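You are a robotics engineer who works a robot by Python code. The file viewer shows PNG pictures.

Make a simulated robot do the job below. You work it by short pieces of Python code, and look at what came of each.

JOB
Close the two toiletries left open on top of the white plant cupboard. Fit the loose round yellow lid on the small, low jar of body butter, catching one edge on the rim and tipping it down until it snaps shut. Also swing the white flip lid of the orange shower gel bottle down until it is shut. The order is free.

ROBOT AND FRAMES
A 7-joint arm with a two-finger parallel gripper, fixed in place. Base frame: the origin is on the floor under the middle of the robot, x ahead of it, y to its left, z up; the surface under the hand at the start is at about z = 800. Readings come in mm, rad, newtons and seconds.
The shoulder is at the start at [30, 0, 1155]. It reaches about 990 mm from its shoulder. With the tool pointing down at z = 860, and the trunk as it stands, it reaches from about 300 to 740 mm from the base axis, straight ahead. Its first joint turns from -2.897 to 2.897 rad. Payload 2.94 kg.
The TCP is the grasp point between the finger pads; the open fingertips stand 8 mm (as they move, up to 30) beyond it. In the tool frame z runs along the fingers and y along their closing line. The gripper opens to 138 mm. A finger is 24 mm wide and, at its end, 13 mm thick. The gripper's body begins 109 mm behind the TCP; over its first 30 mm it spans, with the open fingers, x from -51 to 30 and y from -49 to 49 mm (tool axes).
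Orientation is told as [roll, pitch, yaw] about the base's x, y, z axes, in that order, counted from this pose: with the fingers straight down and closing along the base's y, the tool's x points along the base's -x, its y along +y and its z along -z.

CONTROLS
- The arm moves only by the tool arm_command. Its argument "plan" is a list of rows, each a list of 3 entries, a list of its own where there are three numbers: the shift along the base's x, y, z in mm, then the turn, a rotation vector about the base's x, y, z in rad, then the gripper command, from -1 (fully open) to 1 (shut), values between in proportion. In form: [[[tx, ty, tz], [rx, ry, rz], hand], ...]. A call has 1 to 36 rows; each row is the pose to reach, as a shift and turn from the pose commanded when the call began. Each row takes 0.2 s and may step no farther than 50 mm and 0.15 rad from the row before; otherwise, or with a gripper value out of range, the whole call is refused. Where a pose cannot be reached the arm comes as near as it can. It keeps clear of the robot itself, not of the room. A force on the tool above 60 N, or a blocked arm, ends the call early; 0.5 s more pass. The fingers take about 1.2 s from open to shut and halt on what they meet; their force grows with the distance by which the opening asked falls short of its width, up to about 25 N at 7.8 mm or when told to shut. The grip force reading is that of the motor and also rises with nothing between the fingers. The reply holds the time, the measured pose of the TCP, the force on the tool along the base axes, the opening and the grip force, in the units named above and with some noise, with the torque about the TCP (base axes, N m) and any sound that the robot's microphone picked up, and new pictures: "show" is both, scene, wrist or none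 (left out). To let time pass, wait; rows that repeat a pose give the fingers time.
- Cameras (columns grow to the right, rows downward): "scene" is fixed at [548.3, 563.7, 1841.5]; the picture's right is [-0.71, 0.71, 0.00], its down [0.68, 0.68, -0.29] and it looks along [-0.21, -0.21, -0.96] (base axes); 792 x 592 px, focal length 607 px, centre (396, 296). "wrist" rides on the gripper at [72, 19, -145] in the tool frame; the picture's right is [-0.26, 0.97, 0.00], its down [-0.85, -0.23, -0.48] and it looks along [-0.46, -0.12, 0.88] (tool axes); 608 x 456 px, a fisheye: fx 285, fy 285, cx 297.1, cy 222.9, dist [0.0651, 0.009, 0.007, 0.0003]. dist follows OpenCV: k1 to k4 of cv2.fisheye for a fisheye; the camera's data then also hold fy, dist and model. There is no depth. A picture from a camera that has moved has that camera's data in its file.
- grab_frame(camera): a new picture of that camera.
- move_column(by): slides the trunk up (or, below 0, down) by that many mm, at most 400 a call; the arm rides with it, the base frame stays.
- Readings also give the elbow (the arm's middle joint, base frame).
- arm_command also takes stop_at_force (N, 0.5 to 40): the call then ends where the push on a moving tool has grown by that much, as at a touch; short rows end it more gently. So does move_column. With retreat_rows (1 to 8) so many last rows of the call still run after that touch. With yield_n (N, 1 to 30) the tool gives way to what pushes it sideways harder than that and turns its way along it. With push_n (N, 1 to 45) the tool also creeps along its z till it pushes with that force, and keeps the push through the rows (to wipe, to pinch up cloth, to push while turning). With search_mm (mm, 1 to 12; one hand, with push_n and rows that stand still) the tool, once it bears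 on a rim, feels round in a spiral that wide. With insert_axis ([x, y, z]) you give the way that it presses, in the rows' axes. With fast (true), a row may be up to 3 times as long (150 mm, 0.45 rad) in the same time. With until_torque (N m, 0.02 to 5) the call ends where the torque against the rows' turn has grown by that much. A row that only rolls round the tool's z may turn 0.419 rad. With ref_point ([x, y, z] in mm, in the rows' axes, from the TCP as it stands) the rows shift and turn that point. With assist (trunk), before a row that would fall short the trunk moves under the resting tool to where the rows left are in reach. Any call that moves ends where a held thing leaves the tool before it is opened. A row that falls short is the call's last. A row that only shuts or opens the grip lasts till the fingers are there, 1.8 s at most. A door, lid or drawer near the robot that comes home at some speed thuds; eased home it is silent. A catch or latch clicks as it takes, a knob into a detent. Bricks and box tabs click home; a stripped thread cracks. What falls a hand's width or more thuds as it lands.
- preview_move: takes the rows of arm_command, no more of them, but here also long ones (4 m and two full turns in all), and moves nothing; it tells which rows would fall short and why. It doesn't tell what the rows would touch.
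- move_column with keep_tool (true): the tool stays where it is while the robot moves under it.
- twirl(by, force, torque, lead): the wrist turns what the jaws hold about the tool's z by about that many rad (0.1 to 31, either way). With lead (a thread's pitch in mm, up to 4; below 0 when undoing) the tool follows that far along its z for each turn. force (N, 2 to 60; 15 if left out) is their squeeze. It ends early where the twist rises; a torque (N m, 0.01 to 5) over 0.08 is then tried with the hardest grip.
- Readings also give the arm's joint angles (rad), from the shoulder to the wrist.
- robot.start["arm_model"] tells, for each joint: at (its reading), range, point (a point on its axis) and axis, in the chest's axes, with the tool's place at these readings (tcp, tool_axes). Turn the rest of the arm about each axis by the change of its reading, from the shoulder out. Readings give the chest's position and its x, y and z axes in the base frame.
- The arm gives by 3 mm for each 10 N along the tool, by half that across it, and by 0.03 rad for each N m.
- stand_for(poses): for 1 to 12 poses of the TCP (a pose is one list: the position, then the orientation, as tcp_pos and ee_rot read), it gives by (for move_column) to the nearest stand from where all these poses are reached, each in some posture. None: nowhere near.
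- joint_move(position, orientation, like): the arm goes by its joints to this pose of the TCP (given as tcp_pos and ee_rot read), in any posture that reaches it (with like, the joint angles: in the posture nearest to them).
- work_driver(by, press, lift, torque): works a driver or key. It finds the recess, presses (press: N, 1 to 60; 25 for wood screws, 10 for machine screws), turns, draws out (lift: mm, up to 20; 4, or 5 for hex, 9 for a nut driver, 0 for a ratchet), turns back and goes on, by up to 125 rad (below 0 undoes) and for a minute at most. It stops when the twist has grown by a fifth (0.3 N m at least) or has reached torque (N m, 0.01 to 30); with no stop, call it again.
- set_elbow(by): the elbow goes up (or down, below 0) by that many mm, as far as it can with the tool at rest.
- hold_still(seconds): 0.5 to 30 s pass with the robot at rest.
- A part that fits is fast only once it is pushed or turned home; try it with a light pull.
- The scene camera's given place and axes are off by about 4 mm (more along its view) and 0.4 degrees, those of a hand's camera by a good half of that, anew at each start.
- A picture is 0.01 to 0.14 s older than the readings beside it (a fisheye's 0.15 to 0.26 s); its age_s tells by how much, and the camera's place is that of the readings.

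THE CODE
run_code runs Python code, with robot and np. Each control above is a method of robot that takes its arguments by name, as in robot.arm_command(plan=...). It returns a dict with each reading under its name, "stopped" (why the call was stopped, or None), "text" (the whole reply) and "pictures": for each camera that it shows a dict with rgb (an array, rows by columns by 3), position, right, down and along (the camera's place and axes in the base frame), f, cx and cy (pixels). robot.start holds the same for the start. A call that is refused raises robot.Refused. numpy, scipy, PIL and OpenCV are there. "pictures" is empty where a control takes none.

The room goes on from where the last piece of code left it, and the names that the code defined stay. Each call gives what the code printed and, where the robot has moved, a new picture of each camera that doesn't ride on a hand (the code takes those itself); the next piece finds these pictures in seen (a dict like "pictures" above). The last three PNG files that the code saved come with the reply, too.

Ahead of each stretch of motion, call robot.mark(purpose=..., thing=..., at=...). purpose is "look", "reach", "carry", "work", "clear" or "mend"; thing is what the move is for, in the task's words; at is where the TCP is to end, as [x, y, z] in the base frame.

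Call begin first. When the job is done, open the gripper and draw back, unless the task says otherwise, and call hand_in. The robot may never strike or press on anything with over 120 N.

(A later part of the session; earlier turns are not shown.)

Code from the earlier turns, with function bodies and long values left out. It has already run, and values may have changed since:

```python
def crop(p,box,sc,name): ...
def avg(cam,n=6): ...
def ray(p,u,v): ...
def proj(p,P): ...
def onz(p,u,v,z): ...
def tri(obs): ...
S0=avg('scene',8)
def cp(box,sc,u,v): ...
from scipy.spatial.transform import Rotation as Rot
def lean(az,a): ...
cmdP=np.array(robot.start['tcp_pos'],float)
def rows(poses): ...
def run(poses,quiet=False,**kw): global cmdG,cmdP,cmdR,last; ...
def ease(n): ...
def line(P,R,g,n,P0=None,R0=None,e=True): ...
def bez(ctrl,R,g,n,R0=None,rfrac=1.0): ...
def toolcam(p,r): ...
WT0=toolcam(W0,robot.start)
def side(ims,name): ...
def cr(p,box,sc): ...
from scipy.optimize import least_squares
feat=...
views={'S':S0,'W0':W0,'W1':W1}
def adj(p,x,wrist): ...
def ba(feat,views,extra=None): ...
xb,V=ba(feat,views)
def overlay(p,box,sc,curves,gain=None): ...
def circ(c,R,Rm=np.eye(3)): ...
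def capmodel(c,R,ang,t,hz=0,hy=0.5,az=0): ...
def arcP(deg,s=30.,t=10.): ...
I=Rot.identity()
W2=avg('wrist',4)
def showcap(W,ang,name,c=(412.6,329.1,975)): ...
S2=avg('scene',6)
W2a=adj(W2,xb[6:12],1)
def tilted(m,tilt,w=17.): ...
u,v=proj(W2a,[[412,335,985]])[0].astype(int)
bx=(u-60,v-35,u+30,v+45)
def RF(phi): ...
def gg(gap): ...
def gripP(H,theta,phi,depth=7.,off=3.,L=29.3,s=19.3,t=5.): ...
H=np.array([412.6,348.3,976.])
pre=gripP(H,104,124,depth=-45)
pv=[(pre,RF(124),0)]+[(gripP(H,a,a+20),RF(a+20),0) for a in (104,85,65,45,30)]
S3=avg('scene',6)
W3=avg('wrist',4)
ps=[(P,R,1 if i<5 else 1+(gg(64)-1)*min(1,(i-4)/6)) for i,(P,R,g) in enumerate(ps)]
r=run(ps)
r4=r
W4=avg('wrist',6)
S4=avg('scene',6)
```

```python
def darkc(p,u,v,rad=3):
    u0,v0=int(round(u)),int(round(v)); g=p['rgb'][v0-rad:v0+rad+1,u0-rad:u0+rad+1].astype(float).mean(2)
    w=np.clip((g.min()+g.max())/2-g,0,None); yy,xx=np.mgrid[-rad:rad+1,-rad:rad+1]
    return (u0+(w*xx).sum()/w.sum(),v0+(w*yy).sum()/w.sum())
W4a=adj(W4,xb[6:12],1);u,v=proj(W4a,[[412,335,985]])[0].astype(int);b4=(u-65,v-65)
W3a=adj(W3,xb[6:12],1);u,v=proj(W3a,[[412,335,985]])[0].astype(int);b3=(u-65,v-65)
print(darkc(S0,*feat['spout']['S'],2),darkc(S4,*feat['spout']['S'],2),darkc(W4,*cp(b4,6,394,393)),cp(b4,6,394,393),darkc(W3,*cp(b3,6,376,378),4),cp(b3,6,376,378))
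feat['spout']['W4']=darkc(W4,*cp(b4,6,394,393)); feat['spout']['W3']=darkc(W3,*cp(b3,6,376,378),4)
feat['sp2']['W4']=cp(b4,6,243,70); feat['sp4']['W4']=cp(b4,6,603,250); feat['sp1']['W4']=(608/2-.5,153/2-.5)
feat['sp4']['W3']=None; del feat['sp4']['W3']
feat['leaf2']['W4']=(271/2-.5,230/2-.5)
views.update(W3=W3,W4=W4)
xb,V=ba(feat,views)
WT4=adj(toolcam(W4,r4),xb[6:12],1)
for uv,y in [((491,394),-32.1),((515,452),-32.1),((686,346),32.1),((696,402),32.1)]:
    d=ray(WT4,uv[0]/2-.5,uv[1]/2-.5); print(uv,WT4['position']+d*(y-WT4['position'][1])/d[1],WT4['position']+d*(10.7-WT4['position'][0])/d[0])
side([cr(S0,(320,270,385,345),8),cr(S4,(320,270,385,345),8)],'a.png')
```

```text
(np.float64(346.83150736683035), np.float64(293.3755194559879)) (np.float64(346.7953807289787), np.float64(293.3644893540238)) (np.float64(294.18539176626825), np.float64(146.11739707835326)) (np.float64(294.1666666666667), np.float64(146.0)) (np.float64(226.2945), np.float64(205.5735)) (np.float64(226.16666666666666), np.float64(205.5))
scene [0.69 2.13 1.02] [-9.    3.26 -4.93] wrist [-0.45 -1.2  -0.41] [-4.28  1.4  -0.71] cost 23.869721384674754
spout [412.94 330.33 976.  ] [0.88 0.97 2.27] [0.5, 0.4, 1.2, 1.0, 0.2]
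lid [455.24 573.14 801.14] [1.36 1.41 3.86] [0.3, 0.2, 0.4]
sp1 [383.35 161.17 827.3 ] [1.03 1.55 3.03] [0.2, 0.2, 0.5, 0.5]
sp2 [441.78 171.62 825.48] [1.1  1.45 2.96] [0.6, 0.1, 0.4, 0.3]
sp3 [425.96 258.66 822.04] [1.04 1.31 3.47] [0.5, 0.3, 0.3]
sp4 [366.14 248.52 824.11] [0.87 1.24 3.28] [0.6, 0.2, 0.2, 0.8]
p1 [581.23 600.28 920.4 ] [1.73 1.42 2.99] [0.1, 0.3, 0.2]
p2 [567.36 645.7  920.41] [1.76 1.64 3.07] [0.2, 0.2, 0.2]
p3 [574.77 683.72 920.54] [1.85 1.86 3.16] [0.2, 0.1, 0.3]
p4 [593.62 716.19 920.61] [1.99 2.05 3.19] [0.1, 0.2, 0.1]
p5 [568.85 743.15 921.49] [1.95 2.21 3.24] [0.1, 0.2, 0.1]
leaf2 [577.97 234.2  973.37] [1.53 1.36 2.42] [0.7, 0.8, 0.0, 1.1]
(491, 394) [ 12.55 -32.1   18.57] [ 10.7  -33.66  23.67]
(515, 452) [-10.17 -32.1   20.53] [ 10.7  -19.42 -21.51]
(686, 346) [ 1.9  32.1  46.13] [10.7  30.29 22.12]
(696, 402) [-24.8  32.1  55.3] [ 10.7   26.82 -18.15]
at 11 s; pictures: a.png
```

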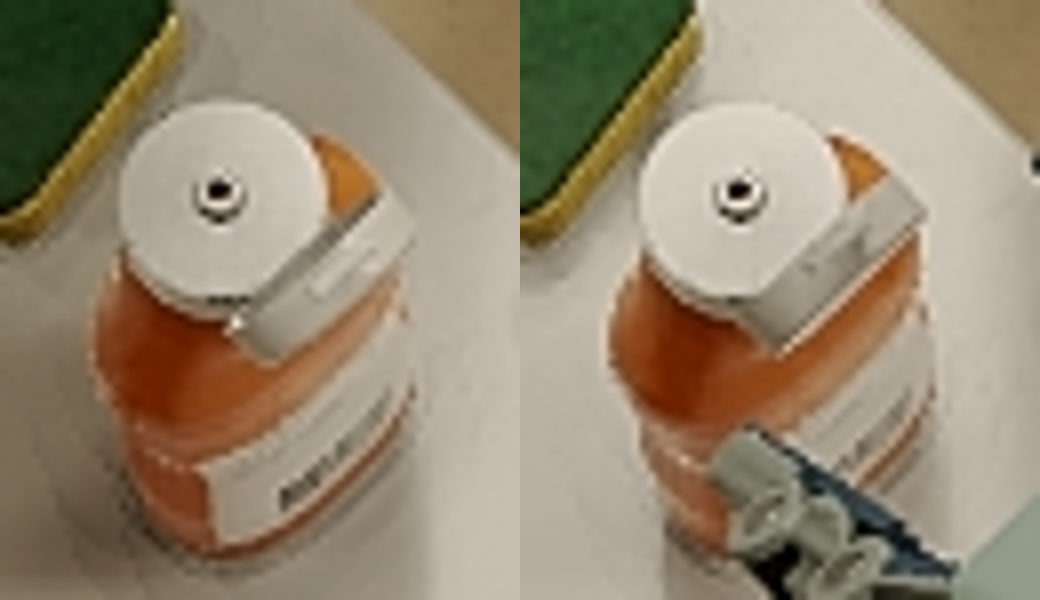

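```python
W4b=avg('wrist',6)
print(darkc(W4b,*feat['spout']['W4']),feat['spout']['W4'],W4b['position'],W4['position'])
def ba(feat,views,extra=None,pv=(0.15,0.0004),show=True):
    names=list(feat); X0=[tri([(views[k],*uv) for k,uv in feat[n].items()])[0] for n in names]
    wk=[k for k in views if k[0]=='W']
    def mk(x):
        V={}
        for k,p in views.items():
            V[k]=adj(p,x[:6],0) if k[0]=='S' else adj(p,x[6:12]+x[12+6*wk.index(k):18+6*wk.index(k)],1)
        return V
    o=12+6*len(wk)
    def res(x):
        V=mk(x); out=[x[:3]/np.array([3,3,5]),x[3:6]/0.005,x[6:9]/1.8,x[9:12]/0.003]
        for i in range(len(wk)): out+= [x[12+6*i:15+6*i]/pv[0],x[15+6*i:18+6*i]/pv[1]]
        for i,n in enumerate(names):
            for k,uv in feat[n].items(): out.append((proj(V[k],x[o+3*i:o+3+3*i])[0]-uv)/(0.8 if n[:2] in('sp','le') and n!='spout' else 0.35))
        if extra: out+=extra(x,V,{n:x[o+3*i:o+3+3*i] for i,n in enumerate(names)})
        return np.concatenate(out)
    s=least_squares(res,np.r_[np.zeros(o),np.ravel(X0)],x_scale='jac',loss='soft_l1')
    C=np.linalg.inv(s.jac.T@s.jac); sd=np.sqrt(np.diag(C))
    print('scene',s.x[:3],s.x[3:6]*1000,'wrist',s.x[6:9],s.x[9:12]*1000,'cost',s.cost)
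    V=mk(s.x)
    for i,n in enumerate(names): print(n,s.x[o+3*i:o+3+3*i],sd[o+3*i:o+3+3*i],[(k,(proj(V[k],s.x[o+3*i:o+3+3*i])[0]-uv).round(1).tolist()) for k,uv in feat[n].items()])
    return s.x,V
def atx(p,uv,x):
    d=ray(p,*uv); return p['position']+d*(x-p['position'][0])/d[0]
def extra(x,V,X):
    T=adj(WT0,x[6:12],1); o=[]
    for uv in [(378,160),(378,400),(355,700)]: o.append(atx(T,cp((255,170),10,*uv),10.7)[1]/0.5)
    o.append((atx(T,(491/2-.5,394/2-.5),10.7)[1]+atx(T,(686/2-.5,346/2-.5),10.7)[1])/2/0.7)
    zs=np.array([X[k][2] for k in('sp1','sp2','sp3','sp4')]); o+=list((zs-zs.mean())/0.7)
    return [np.array(o)]
xb,V=ba(feat,views,extra)
T=adj(WT0,xb[6:12],1)
print([atx(T,uv,10.7) for uv in [cp((255,170),10,378,160),(491/2-.5,394/2-.5),(686/2-.5,346/2-.5),(376/2-.5,449/2-.5),(818/2-.5,338/2-.5)]])
```

```text
(np.float64(294.18879216539716), np.float64(146.11534276387377)) (np.float64(294.18539176626825), np.float64(146.11739707835326)) [ 394.1  425.8 1213.7] [ 394.1  425.8 1213.7]
scene [1.62 2.56 6.63] [-7.82  1.85 -4.28] wrist [-0.95 -1.01 -0.08] [-3.    1.66 -0.44] cost 19.174149835671848
spout [412.79 330.1  975.7 ] [0.59 0.63 1.76] [('S', [0.2, 0.0]), ('W0', [-0.4, -0.2]), ('W1', [1.5, -0.5]), ('W4', [-0.3, -0.0]), ('W3', [-0.2, 0.3])]
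lid [454.52 571.12 804.39] [1.19 1.2  3.23] [('S', [-0.1, -0.0]), ('W0', [-0.1, -0.0]), ('W1', [0.2, -0.0])]
sp1 [382.95 160.1  825.48] [1.14 1.58 2.65] [('S', [-0.4, 0.1]), ('W0', [-0.3, -0.2]), ('W1', [0.1, 0.5]), ('W4', [1.1, 0.4])]
sp2 [441.38 171.36 825.44] [1.16 1.49 2.64] [('S', [-0.1, 0.8]), ('W0', [-0.0, 0.1]), ('W1', [-0.3, 0.2]), ('W4', [0.9, -0.0])]
sp3 [425.27 259.03 825.33] [1.21 1.27 2.66] [('S', [0.6, 0.0]), ('W0', [0.0, -0.1]), ('W1', [-0.2, 0.7])]
sp4 [366.06 248.44 825.38] [0.93 1.21 2.65] [('S', [0.2, -0.4]), ('W0', [0.1, 0.3]), ('W1', [-0.3, 0.5]), ('W4', [0.3, 0.6])]
p1 [579.68 598.01 922.67] [1.59 1.17 2.43] [('S', [-0.0, -0.1]), ('W0', [-0.2, 0.2]), ('W1', [0.2, -0.1])]
p2 [565.91 643.04 922.84] [1.63 1.38 2.5 ] [('S', [0.2, -0.0]), ('W0', [0.1, 0.1]), ('W1', [-0.2, 0.0])]
p3 [573.25 680.69 923.11] [1.74 1.6  2.61] [('S', [-0.2, -0.0]), ('W0', [-0.1, 0.1]), ('W1', [0.2, -0.2])]
p4 [591.95 712.84 923.24] [1.89 1.75 2.63] [('S', [-0.1, 0.0]), ('W0', [0.1, -0.1]), ('W1', [0.0, -0.0])]
p5 [567.38 739.53 924.23] [1.85 1.92 2.67] [('S', [0.1, -0.0]), ('W0', [0.0, 0.2]), ('W1', [-0.1, 0.0])]
leaf2 [577.01 234.26 974.14] [1.79 1.64 2.72] [('S', [-0.8, 0.7]), ('W0', [0.8, -0.6]), ('W1', [0.2, 0.3]), ('W4', [0.6, -1.7])]
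[array([10.7 , -0.02, 22.24]), array([ 10.7 , -32.12,  24.7 ]), array([10.7 , 32.36, 23.21]), array([ 10.7 , -67.6 ,   4.32]), array([10.7 , 68.76,  4.88])]
at 11 s; pictures: none, as the robot has not moved
```

```python
S4a=adj(S4,xb[:6],0)
m=capmodel((412.8,330.1,972.2),19.2,100,10.5,az=0.02)
side([overlay(S4a,(328,276,380,322),13,m,(80,240)),overlay(V['W4'],(268,124,330,188),11,m,(100,250))],'a.png')
m=capmodel((412.8,330.1,972.2),19.2,104,10.5,az=0.02)
side([overlay(V['W0'],(340,76,402,122),11,m,(80,240)),overlay(V['W1'],(210,150,285,205),10,m,(100,240))],'b.png')
```

```text
at 11 s; pictures: a.png, b.png
```

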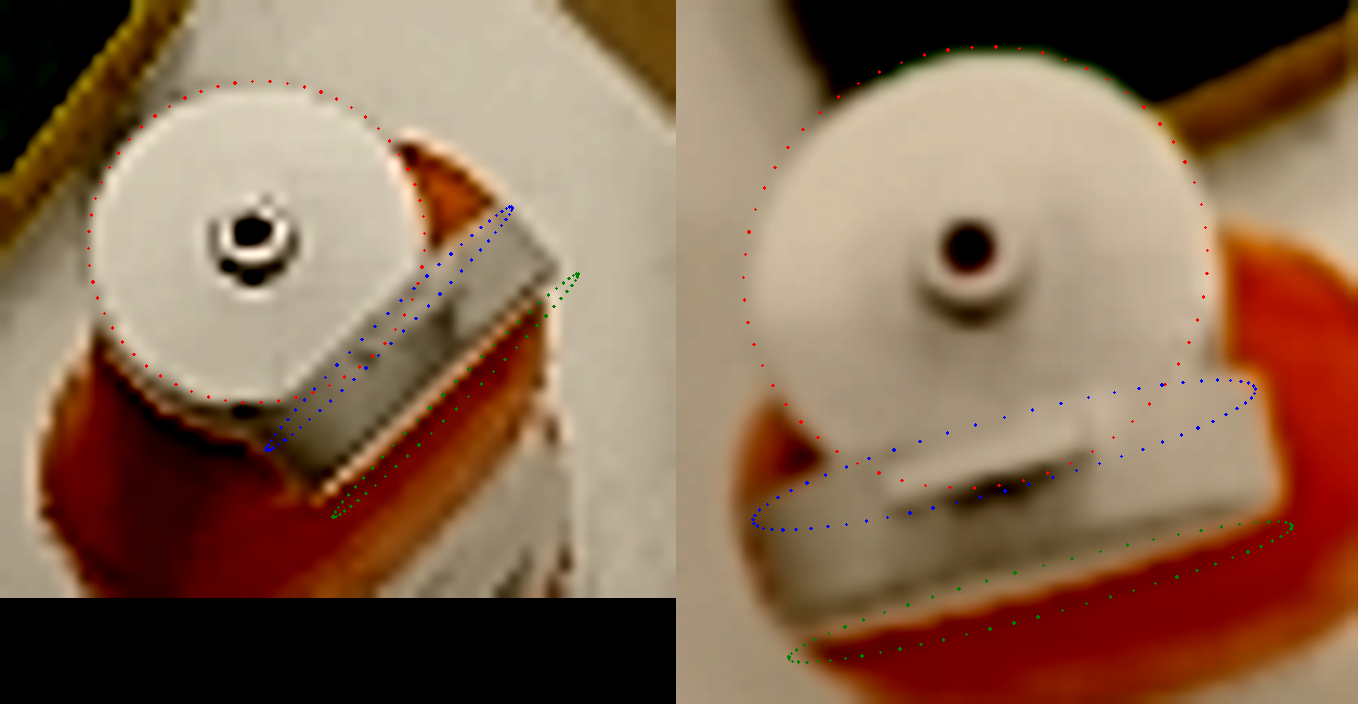

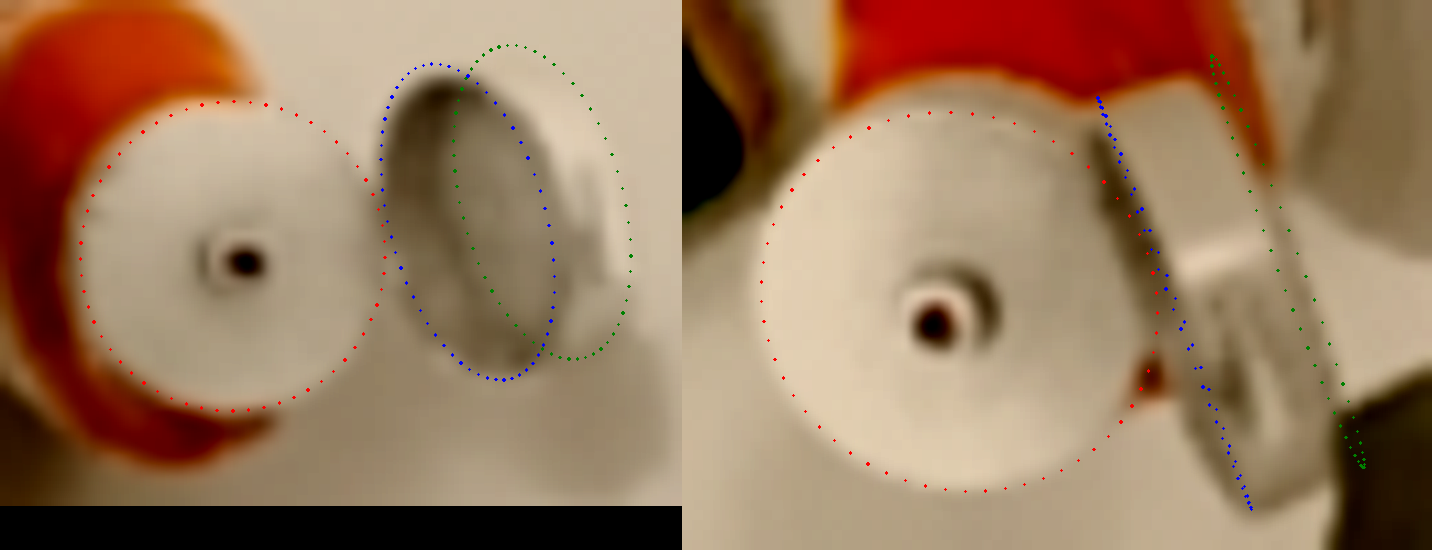

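```python
H=np.array([412.9,348.6,972.4])
kw=dict(depth=7.5,off=2.,L=25.5,s=19.,t=4.8)
G=gripP(H,103,124,**kw);print(G)
robot.mark(purpose='reach',thing='white flip lid of the orange shower gel bottle',at=list(G))
ps=line(G,RF(124),gg(54),6)+[(G,RF(124),gg(42)),(G,RF(124),gg(30))]
r=run(ps)
W5=avg('wrist',4);S5=avg('scene',4)
crop(W5,(220,110,380,250),6,'a.png')
crop(S5,(315,265,405,355),8,'b.png')
print(darkc(S5,*feat['spout']['S'],2))
```

```text
[ 412.9   369.27 1003.64]
time_s: 13.2
tcp_pos: [412.5, 367.8, 1003.9]
ee_rot: [-0.001, 0.598, 1.575]
ft_force: [-0.1, 1.1, 0.2]
mean force: [-0.04, 0.2, 0.03]
wrist_torque: [0.03, -0.01, 0.02]
finger_gap: 38.4
finger_force: 24.1
joint angles: [-0.852, 0.955, 0.178, 1.035, -0.461, 1.682, -0.51]
elbow: [232.7, 237.9, 1334.2]
joints allow a turn about the tool's z of: [4.189, -2.618]
trunk travel left (down, up): [-375.0, 79.0]
chest position: [-0.2, 0.4, 1154.7]
chest axes: [[1.0, 0.0, 0.0], [0.0, 1.0, 0.0], [0.0, 0.0, 1.0]]
(np.float64(345.9280652019844), np.float64(294.38589652728564))
at 13 s; pictures: scene, a.png, b.png
```

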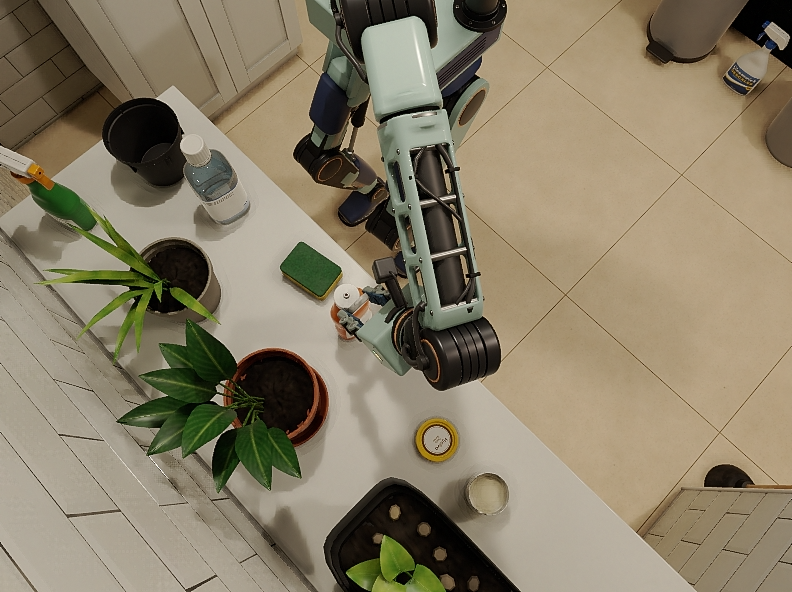

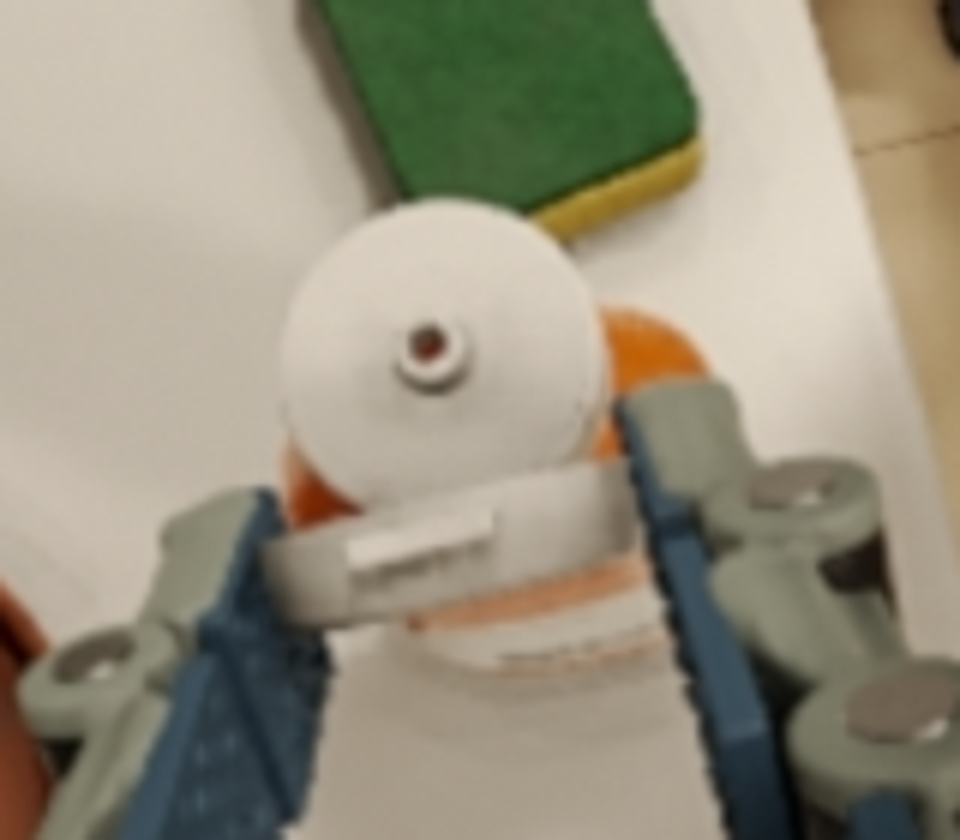

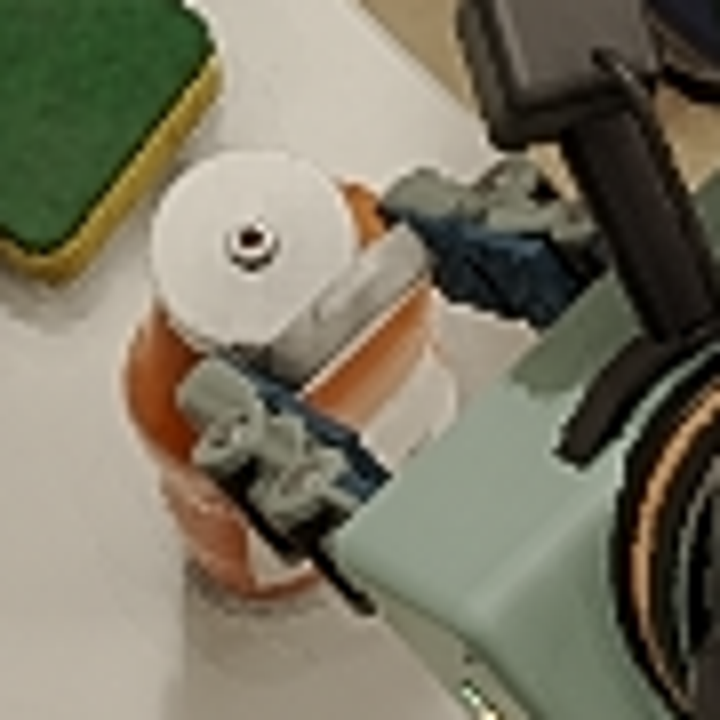

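```python
robot.mark(purpose='work',thing='white flip lid of the orange shower gel bottle',at=list(gripP(H,65,86,**kw)))
ps=[(gripP(H,a,a+21,**kw),RF(a+21),gg(30)) for a in (99,93,86,79,72,65)]
r=run(ps,stop_at_force=10)
W6=avg('wrist',4);S6=avg('scene',4)
Wa=adj(W6,xb[6:12],1);bx=(220,130,380,280)
side([cr(Wa,bx,5),overlay(Wa,bx,5,capmodel((413,330.1,972.4),19,65,9.5,hy=0))],'a.png')
crop(S6,(305,255,405,355),8,'b.png')
```

```text
time_s: 14.9
tcp_pos: [411.8, 345.1, 1009.5]
ee_rot: [-0.003, -0.074, 1.573]
ft_force: [-0.3, 0.8, 1.7]
wrist_torque: [-0.01, -0.01, 0.05]
finger_gap: 38.4
finger_force: 24.3
joint angles: [-0.428, 0.508, 0.365, 1.71, -0.154, 0.906, -0.735]
elbow: [210.4, 96.7, 1455.9]
joints allow a turn about the tool's z of: [4.712, -2.967]
trunk travel left (down, up): [-375.0, 79.0]
chest position: [-0.2, 0.5, 1154.6]
chest axes: [[1.0, 0.0, 0.0], [0.0, 1.0, -0.0001], [0.0, 0.0001, 1.0]]
at 15 s; pictures: scene, a.png, b.png
```

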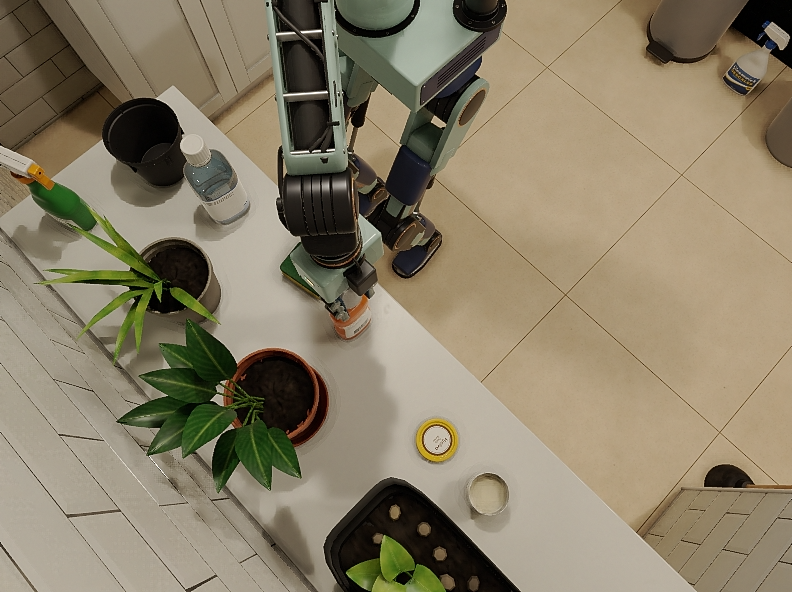

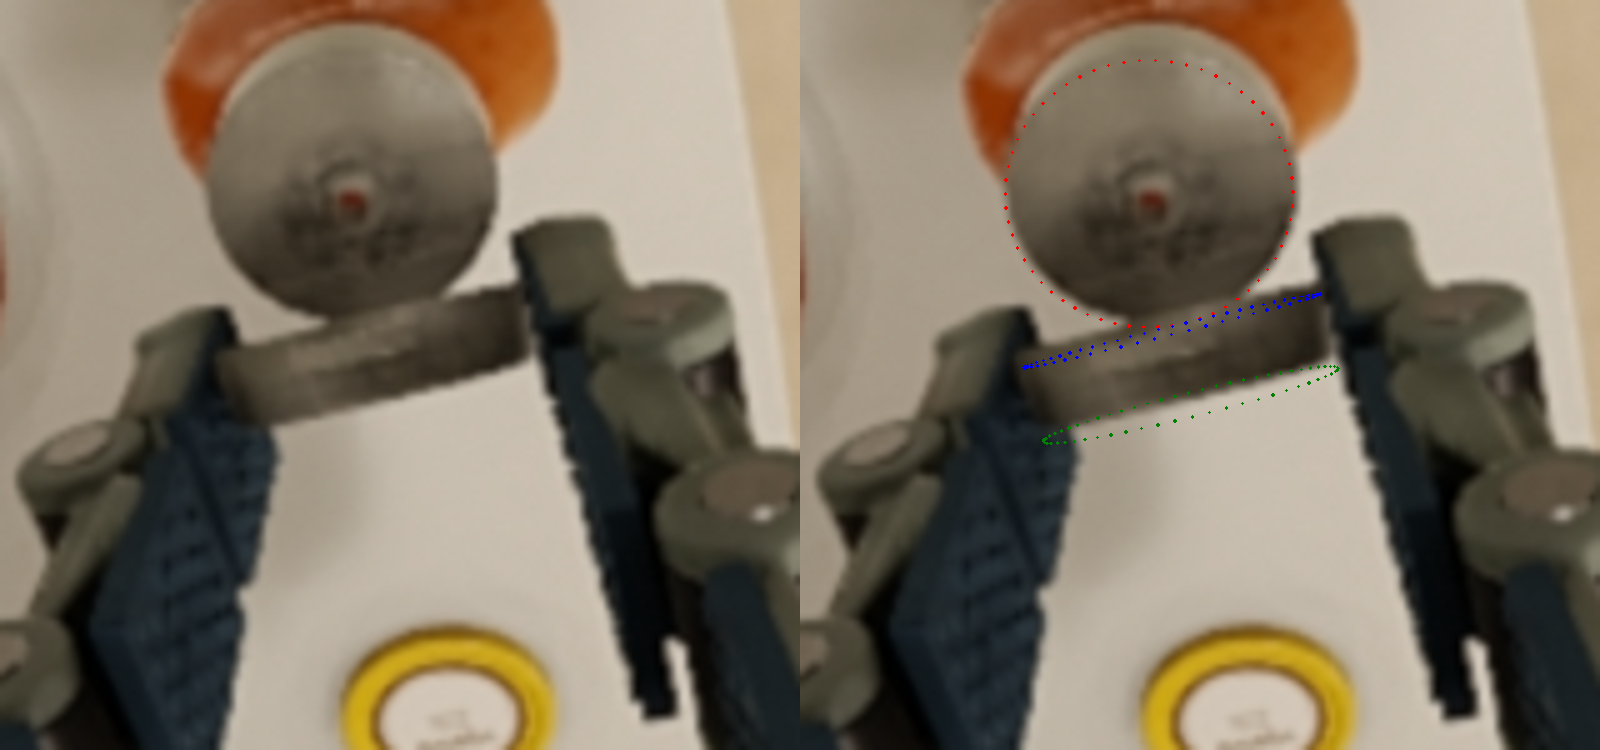

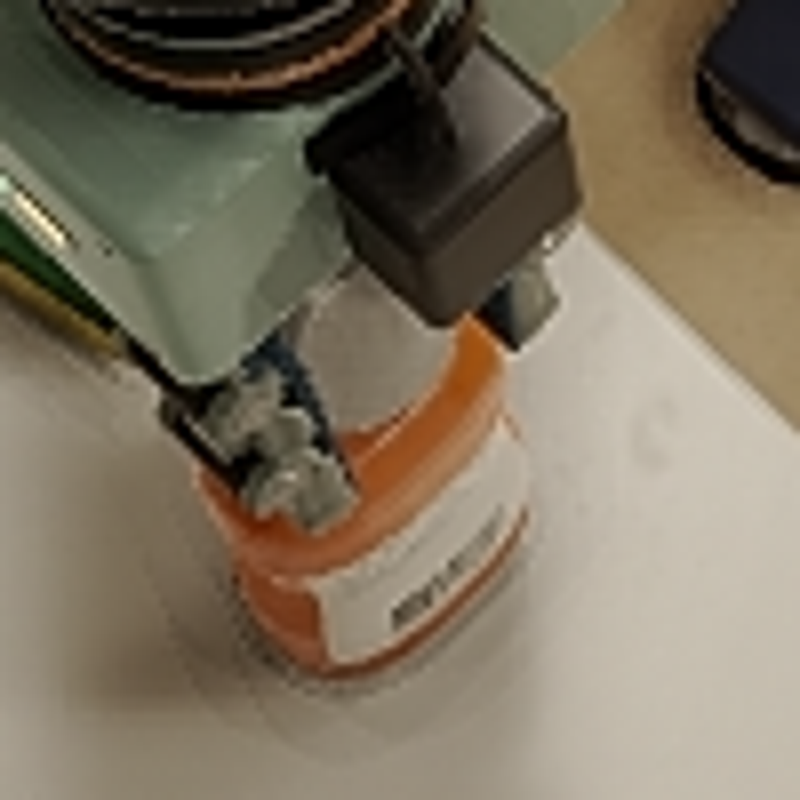

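```python
H2=H+np.array([0.3,0.3,0.4])
robot.mark(purpose='work',thing='white flip lid of the orange shower gel bottle',at=list(gripP(H2,31,52,**kw)))
ps=[(gripP(H2,a,a+21,**kw),RF(a+21),gg(30)) for a in (60,53,46,40,35,31)]
r=run(ps,stop_at_force=8)
W7=avg('wrist',4);S7=avg('scene',4)
Wa=adj(W7,xb[6:12],1);bx=(220,110,380,260)
side([cr(Wa,bx,5),overlay(Wa,bx,5,capmodel((413,330.1,972.4),19,31,9.5,hy=0))],'a.png')
crop(S7,(305,255,405,355),8,'b.png')
crop(W7,(0,0,608,456),2,'c.png')
```

```text
time_s: 16.6
tcp_pos: [414.5, 327.5, 1003.7]
ee_rot: [-0.011, -0.667, 1.575]
ft_force: [-0.1, 0.6, 3.7]
wrist_torque: [0.07, -0.15, 0.01]
finger_gap: 38.4
finger_force: 24.1
joint angles: [0.328, 0.564, 0.869, 2.08, 0.464, 0.424, -1.578]
elbow: [241.1, -42.6, 1446.5]
joints allow a turn about the tool's z of: [5.061, -2.793]
trunk travel left (down, up): [-375.0, 79.0]
chest position: [-0.3, 0.5, 1154.8]
chest axes: [[1.0, 0.0, 0.0001], [0.0, 1.0, -0.0001], [-0.0001, 0.0001, 1.0]]
at 17 s; pictures: scene, a.png, b.png, c.png
```

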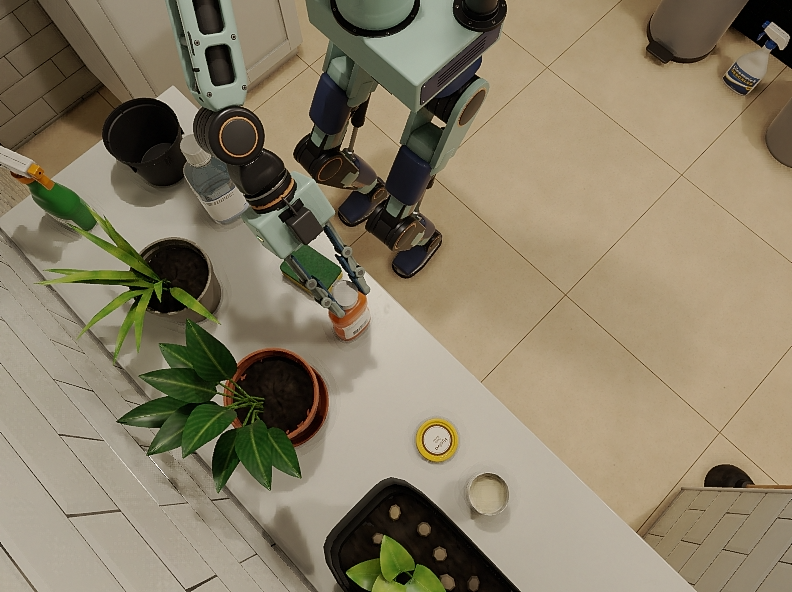

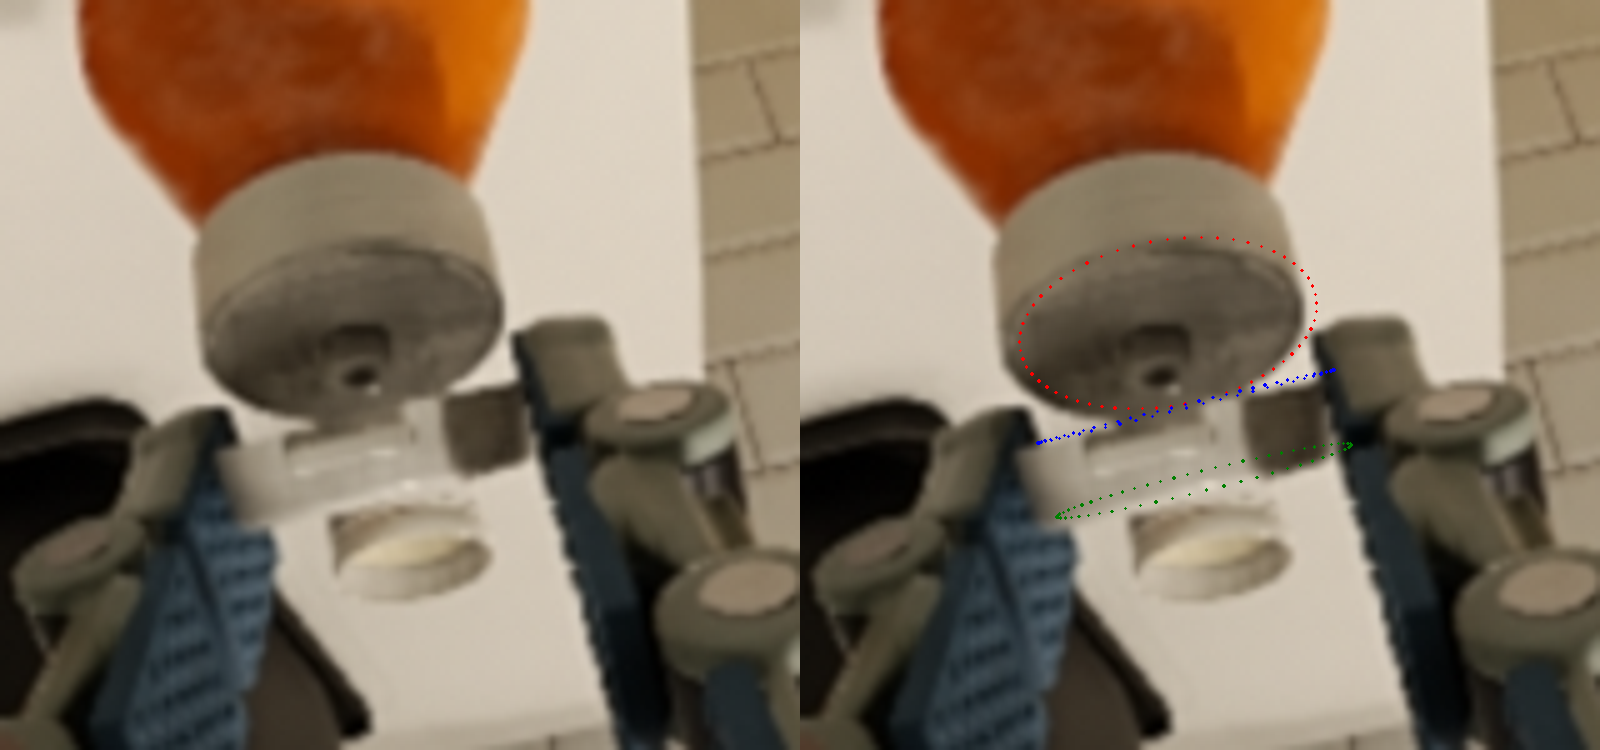

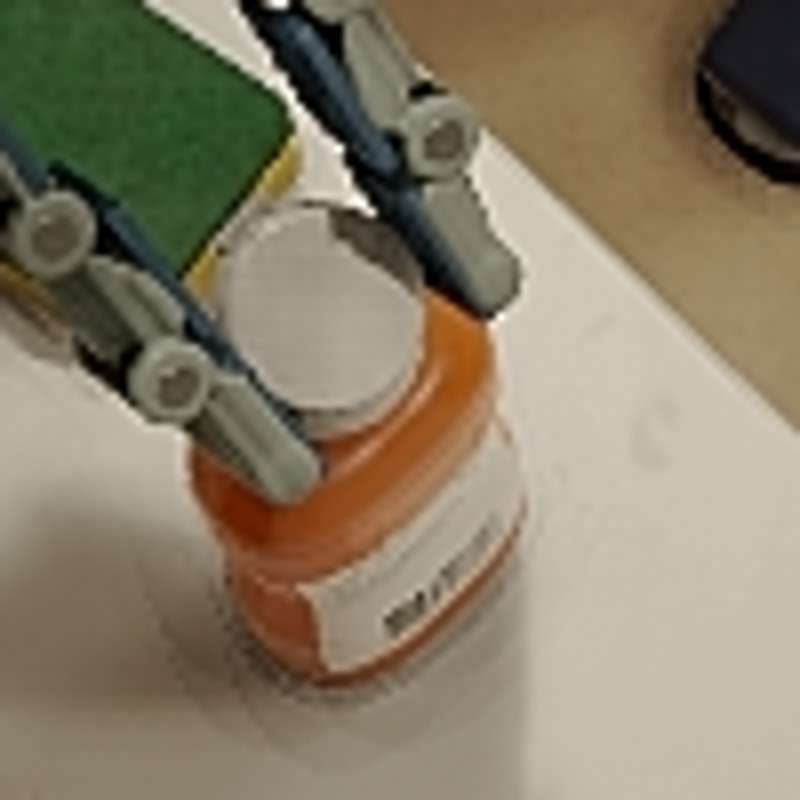

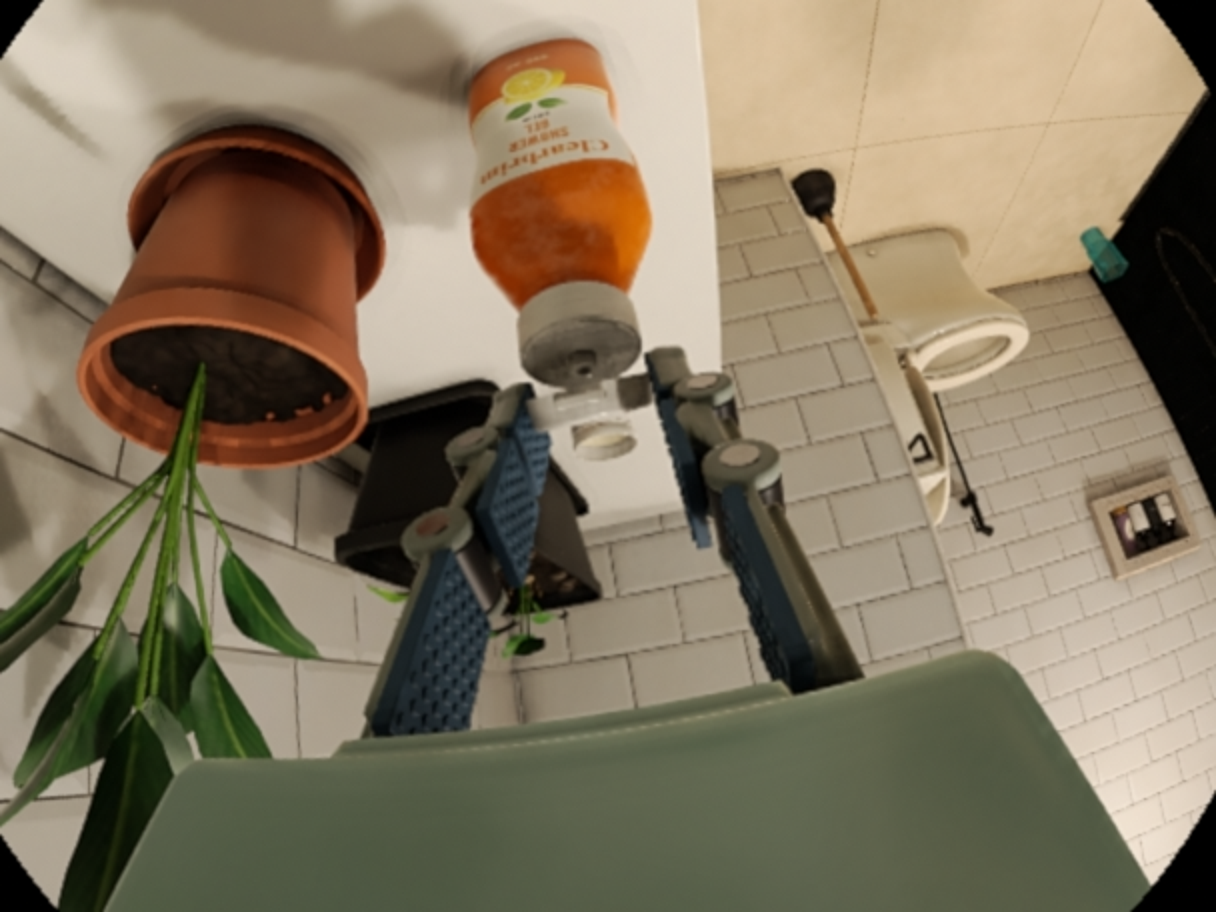

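```python
H3=np.array([414.5,349.0,972.2])
def pressP(theta,phi=75.,s=27.,t=9.5,L=23.,dz=0.):
    a=np.radians(theta);f=np.radians(phi)
    c=H3+np.array([0,-s*np.cos(a)+t*np.sin(a),s*np.sin(a)+t*np.cos(a)+dz])
    back=np.array([0,-np.cos(f),np.sin(f)]); w=np.array([0,np.sin(f),np.cos(f)])
    return c+back*L+w*11
top=pressP(32,dz=16);print(top,pressP(32),pressP(0))
robot.mark(purpose='reach',thing='white flip lid of the orange shower gel bottle',at=list(top))
P0=cmdP.copy()
ps=[(P0,RF(52),gg(52))]
b=bez([P0+np.array([0,-3,28]),top+np.array([0,-3,2]),top],RF(75),gg(52),6)
ps+=b[:5]+[(b[5][0],b[5][1],gg(26))]+[(top+np.array([0,0,-2]),RF(75),gg(5)),(top+np.array([0,0,-5]),RF(75),1)]
r=run(ps)
W8=avg('wrist',4);S8=avg('scene',4)
Wa=adj(W8,xb[6:12],1);bx=(220,110,380,260)
side([cr(Wa,bx,5),overlay(Wa,bx,5,capmodel((414.5,330.1,972.2),19,31,9.5,hy=0))],'a.png')
crop(S8,(305,255,405,355),8,'b.png')
```

```text
[ 414.5   335.81 1035.63] [ 414.5   335.81 1019.63] [ 414.5   326.67 1006.76]
time_s: 19.0
tcp_pos: [413.1, 335.3, 1030.7]
ee_rot: [-0.004, -0.26, 1.57]
ft_force: [0.3, -0.1, -0.2]
wrist_torque: [0.03, 0.04, 0.0]
finger_gap: 0.0
finger_force: 20.2
joint angles: [-0.216, 0.417, 0.482, 1.834, 0.023, 0.771, -0.937]
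elbow: [200.0, 52.0, 1470.1]
joints allow a turn about the tool's z of: [4.363, -2.967]
trunk travel left (down, up): [-375.0, 79.0]
chest position: [-0.1, 0.4, 1154.8]
chest axes: [[1.0, 0.0, -0.0001], [0.0, 1.0, 0.0], [0.0001, 0.0, 1.0]]
at 19 s; pictures: scene, a.png, b.png
```

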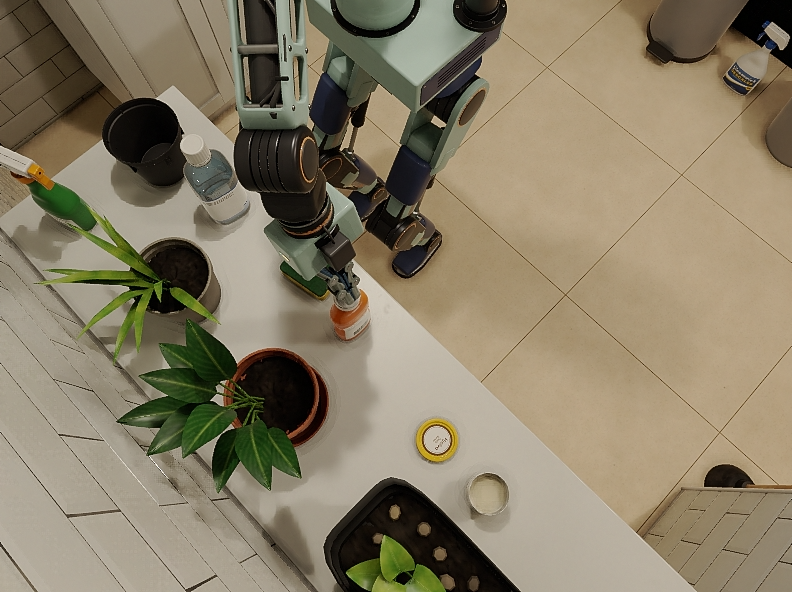

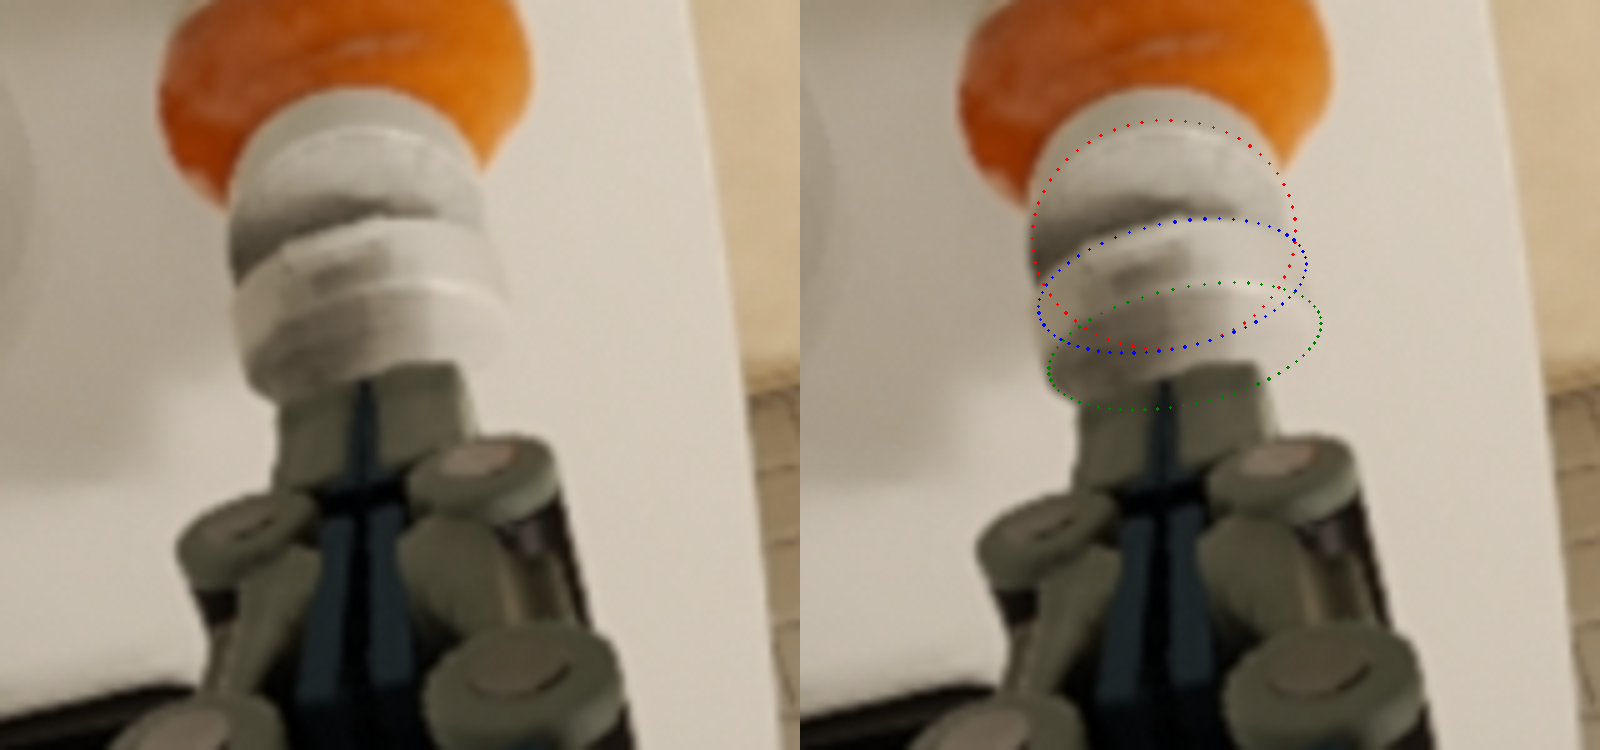

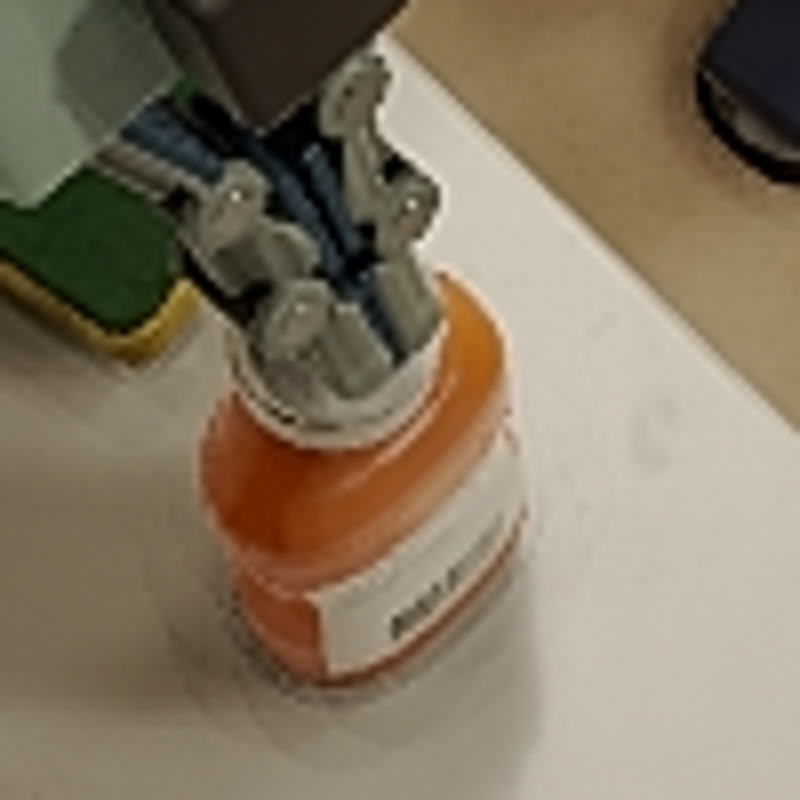

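```python
H3=np.array([415.2,349.6,972.2])
end=pressP(0,dz=-7)
robot.mark(purpose='work',thing='white flip lid of the orange shower gel bottle',at=list(pressP(0)))
ps=[(pressP(31,dz=5),RF(75),1)]+[(pressP(a),RF(75),1) for a in (31,23,15,7,0)]+[(pressP(0,dz=-d),RF(75),1) for d in (2,4,6,7.5)]
r=run(ps,stop_at_force=18)
W9=avg('wrist',4);S9=avg('scene',4)
Wa=adj(W9,xb[6:12],1);bx=(220,110,380,260)
side([cr(Wa,bx,5),overlay(Wa,bx,5,capmodel((415.2,330.6,972.2),19,0,9.5,hy=0))],'a.png')
crop(S9,(305,255,405,355),8,'b.png')
```

```text
time_s: 21.4
tcp_pos: [416.1, 329.1, 1013.6]
ee_rot: [-0.007, -0.262, 1.572]
ft_force: [-0.1, 0.8, 2.1]
wrist_torque: [-0.05, 0.01, 0.0]
finger_gap: 0.0
finger_force: 18.5
joint angles: [-0.206, 0.438, 0.478, 1.864, 0.016, 0.723, -0.953]
elbow: [203.6, 50.7, 1464.7]
joints allow a turn about the tool's z of: [4.712, -2.967]
trunk travel left (down, up): [-375.0, 78.0]
chest position: [-0.4, 0.3, 1154.7]
chest axes: [[1.0, 0.0, 0.0002], [0.0, 1.0, 0.0001], [-0.0002, -0.0001, 1.0]]
heard: click
stopped in row 9: the force on the tool changed by as much as was asked; the commanded pose now lies on the row's line, as far along as the tool got
at 21 s; pictures: scene, a.png, b.png
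```

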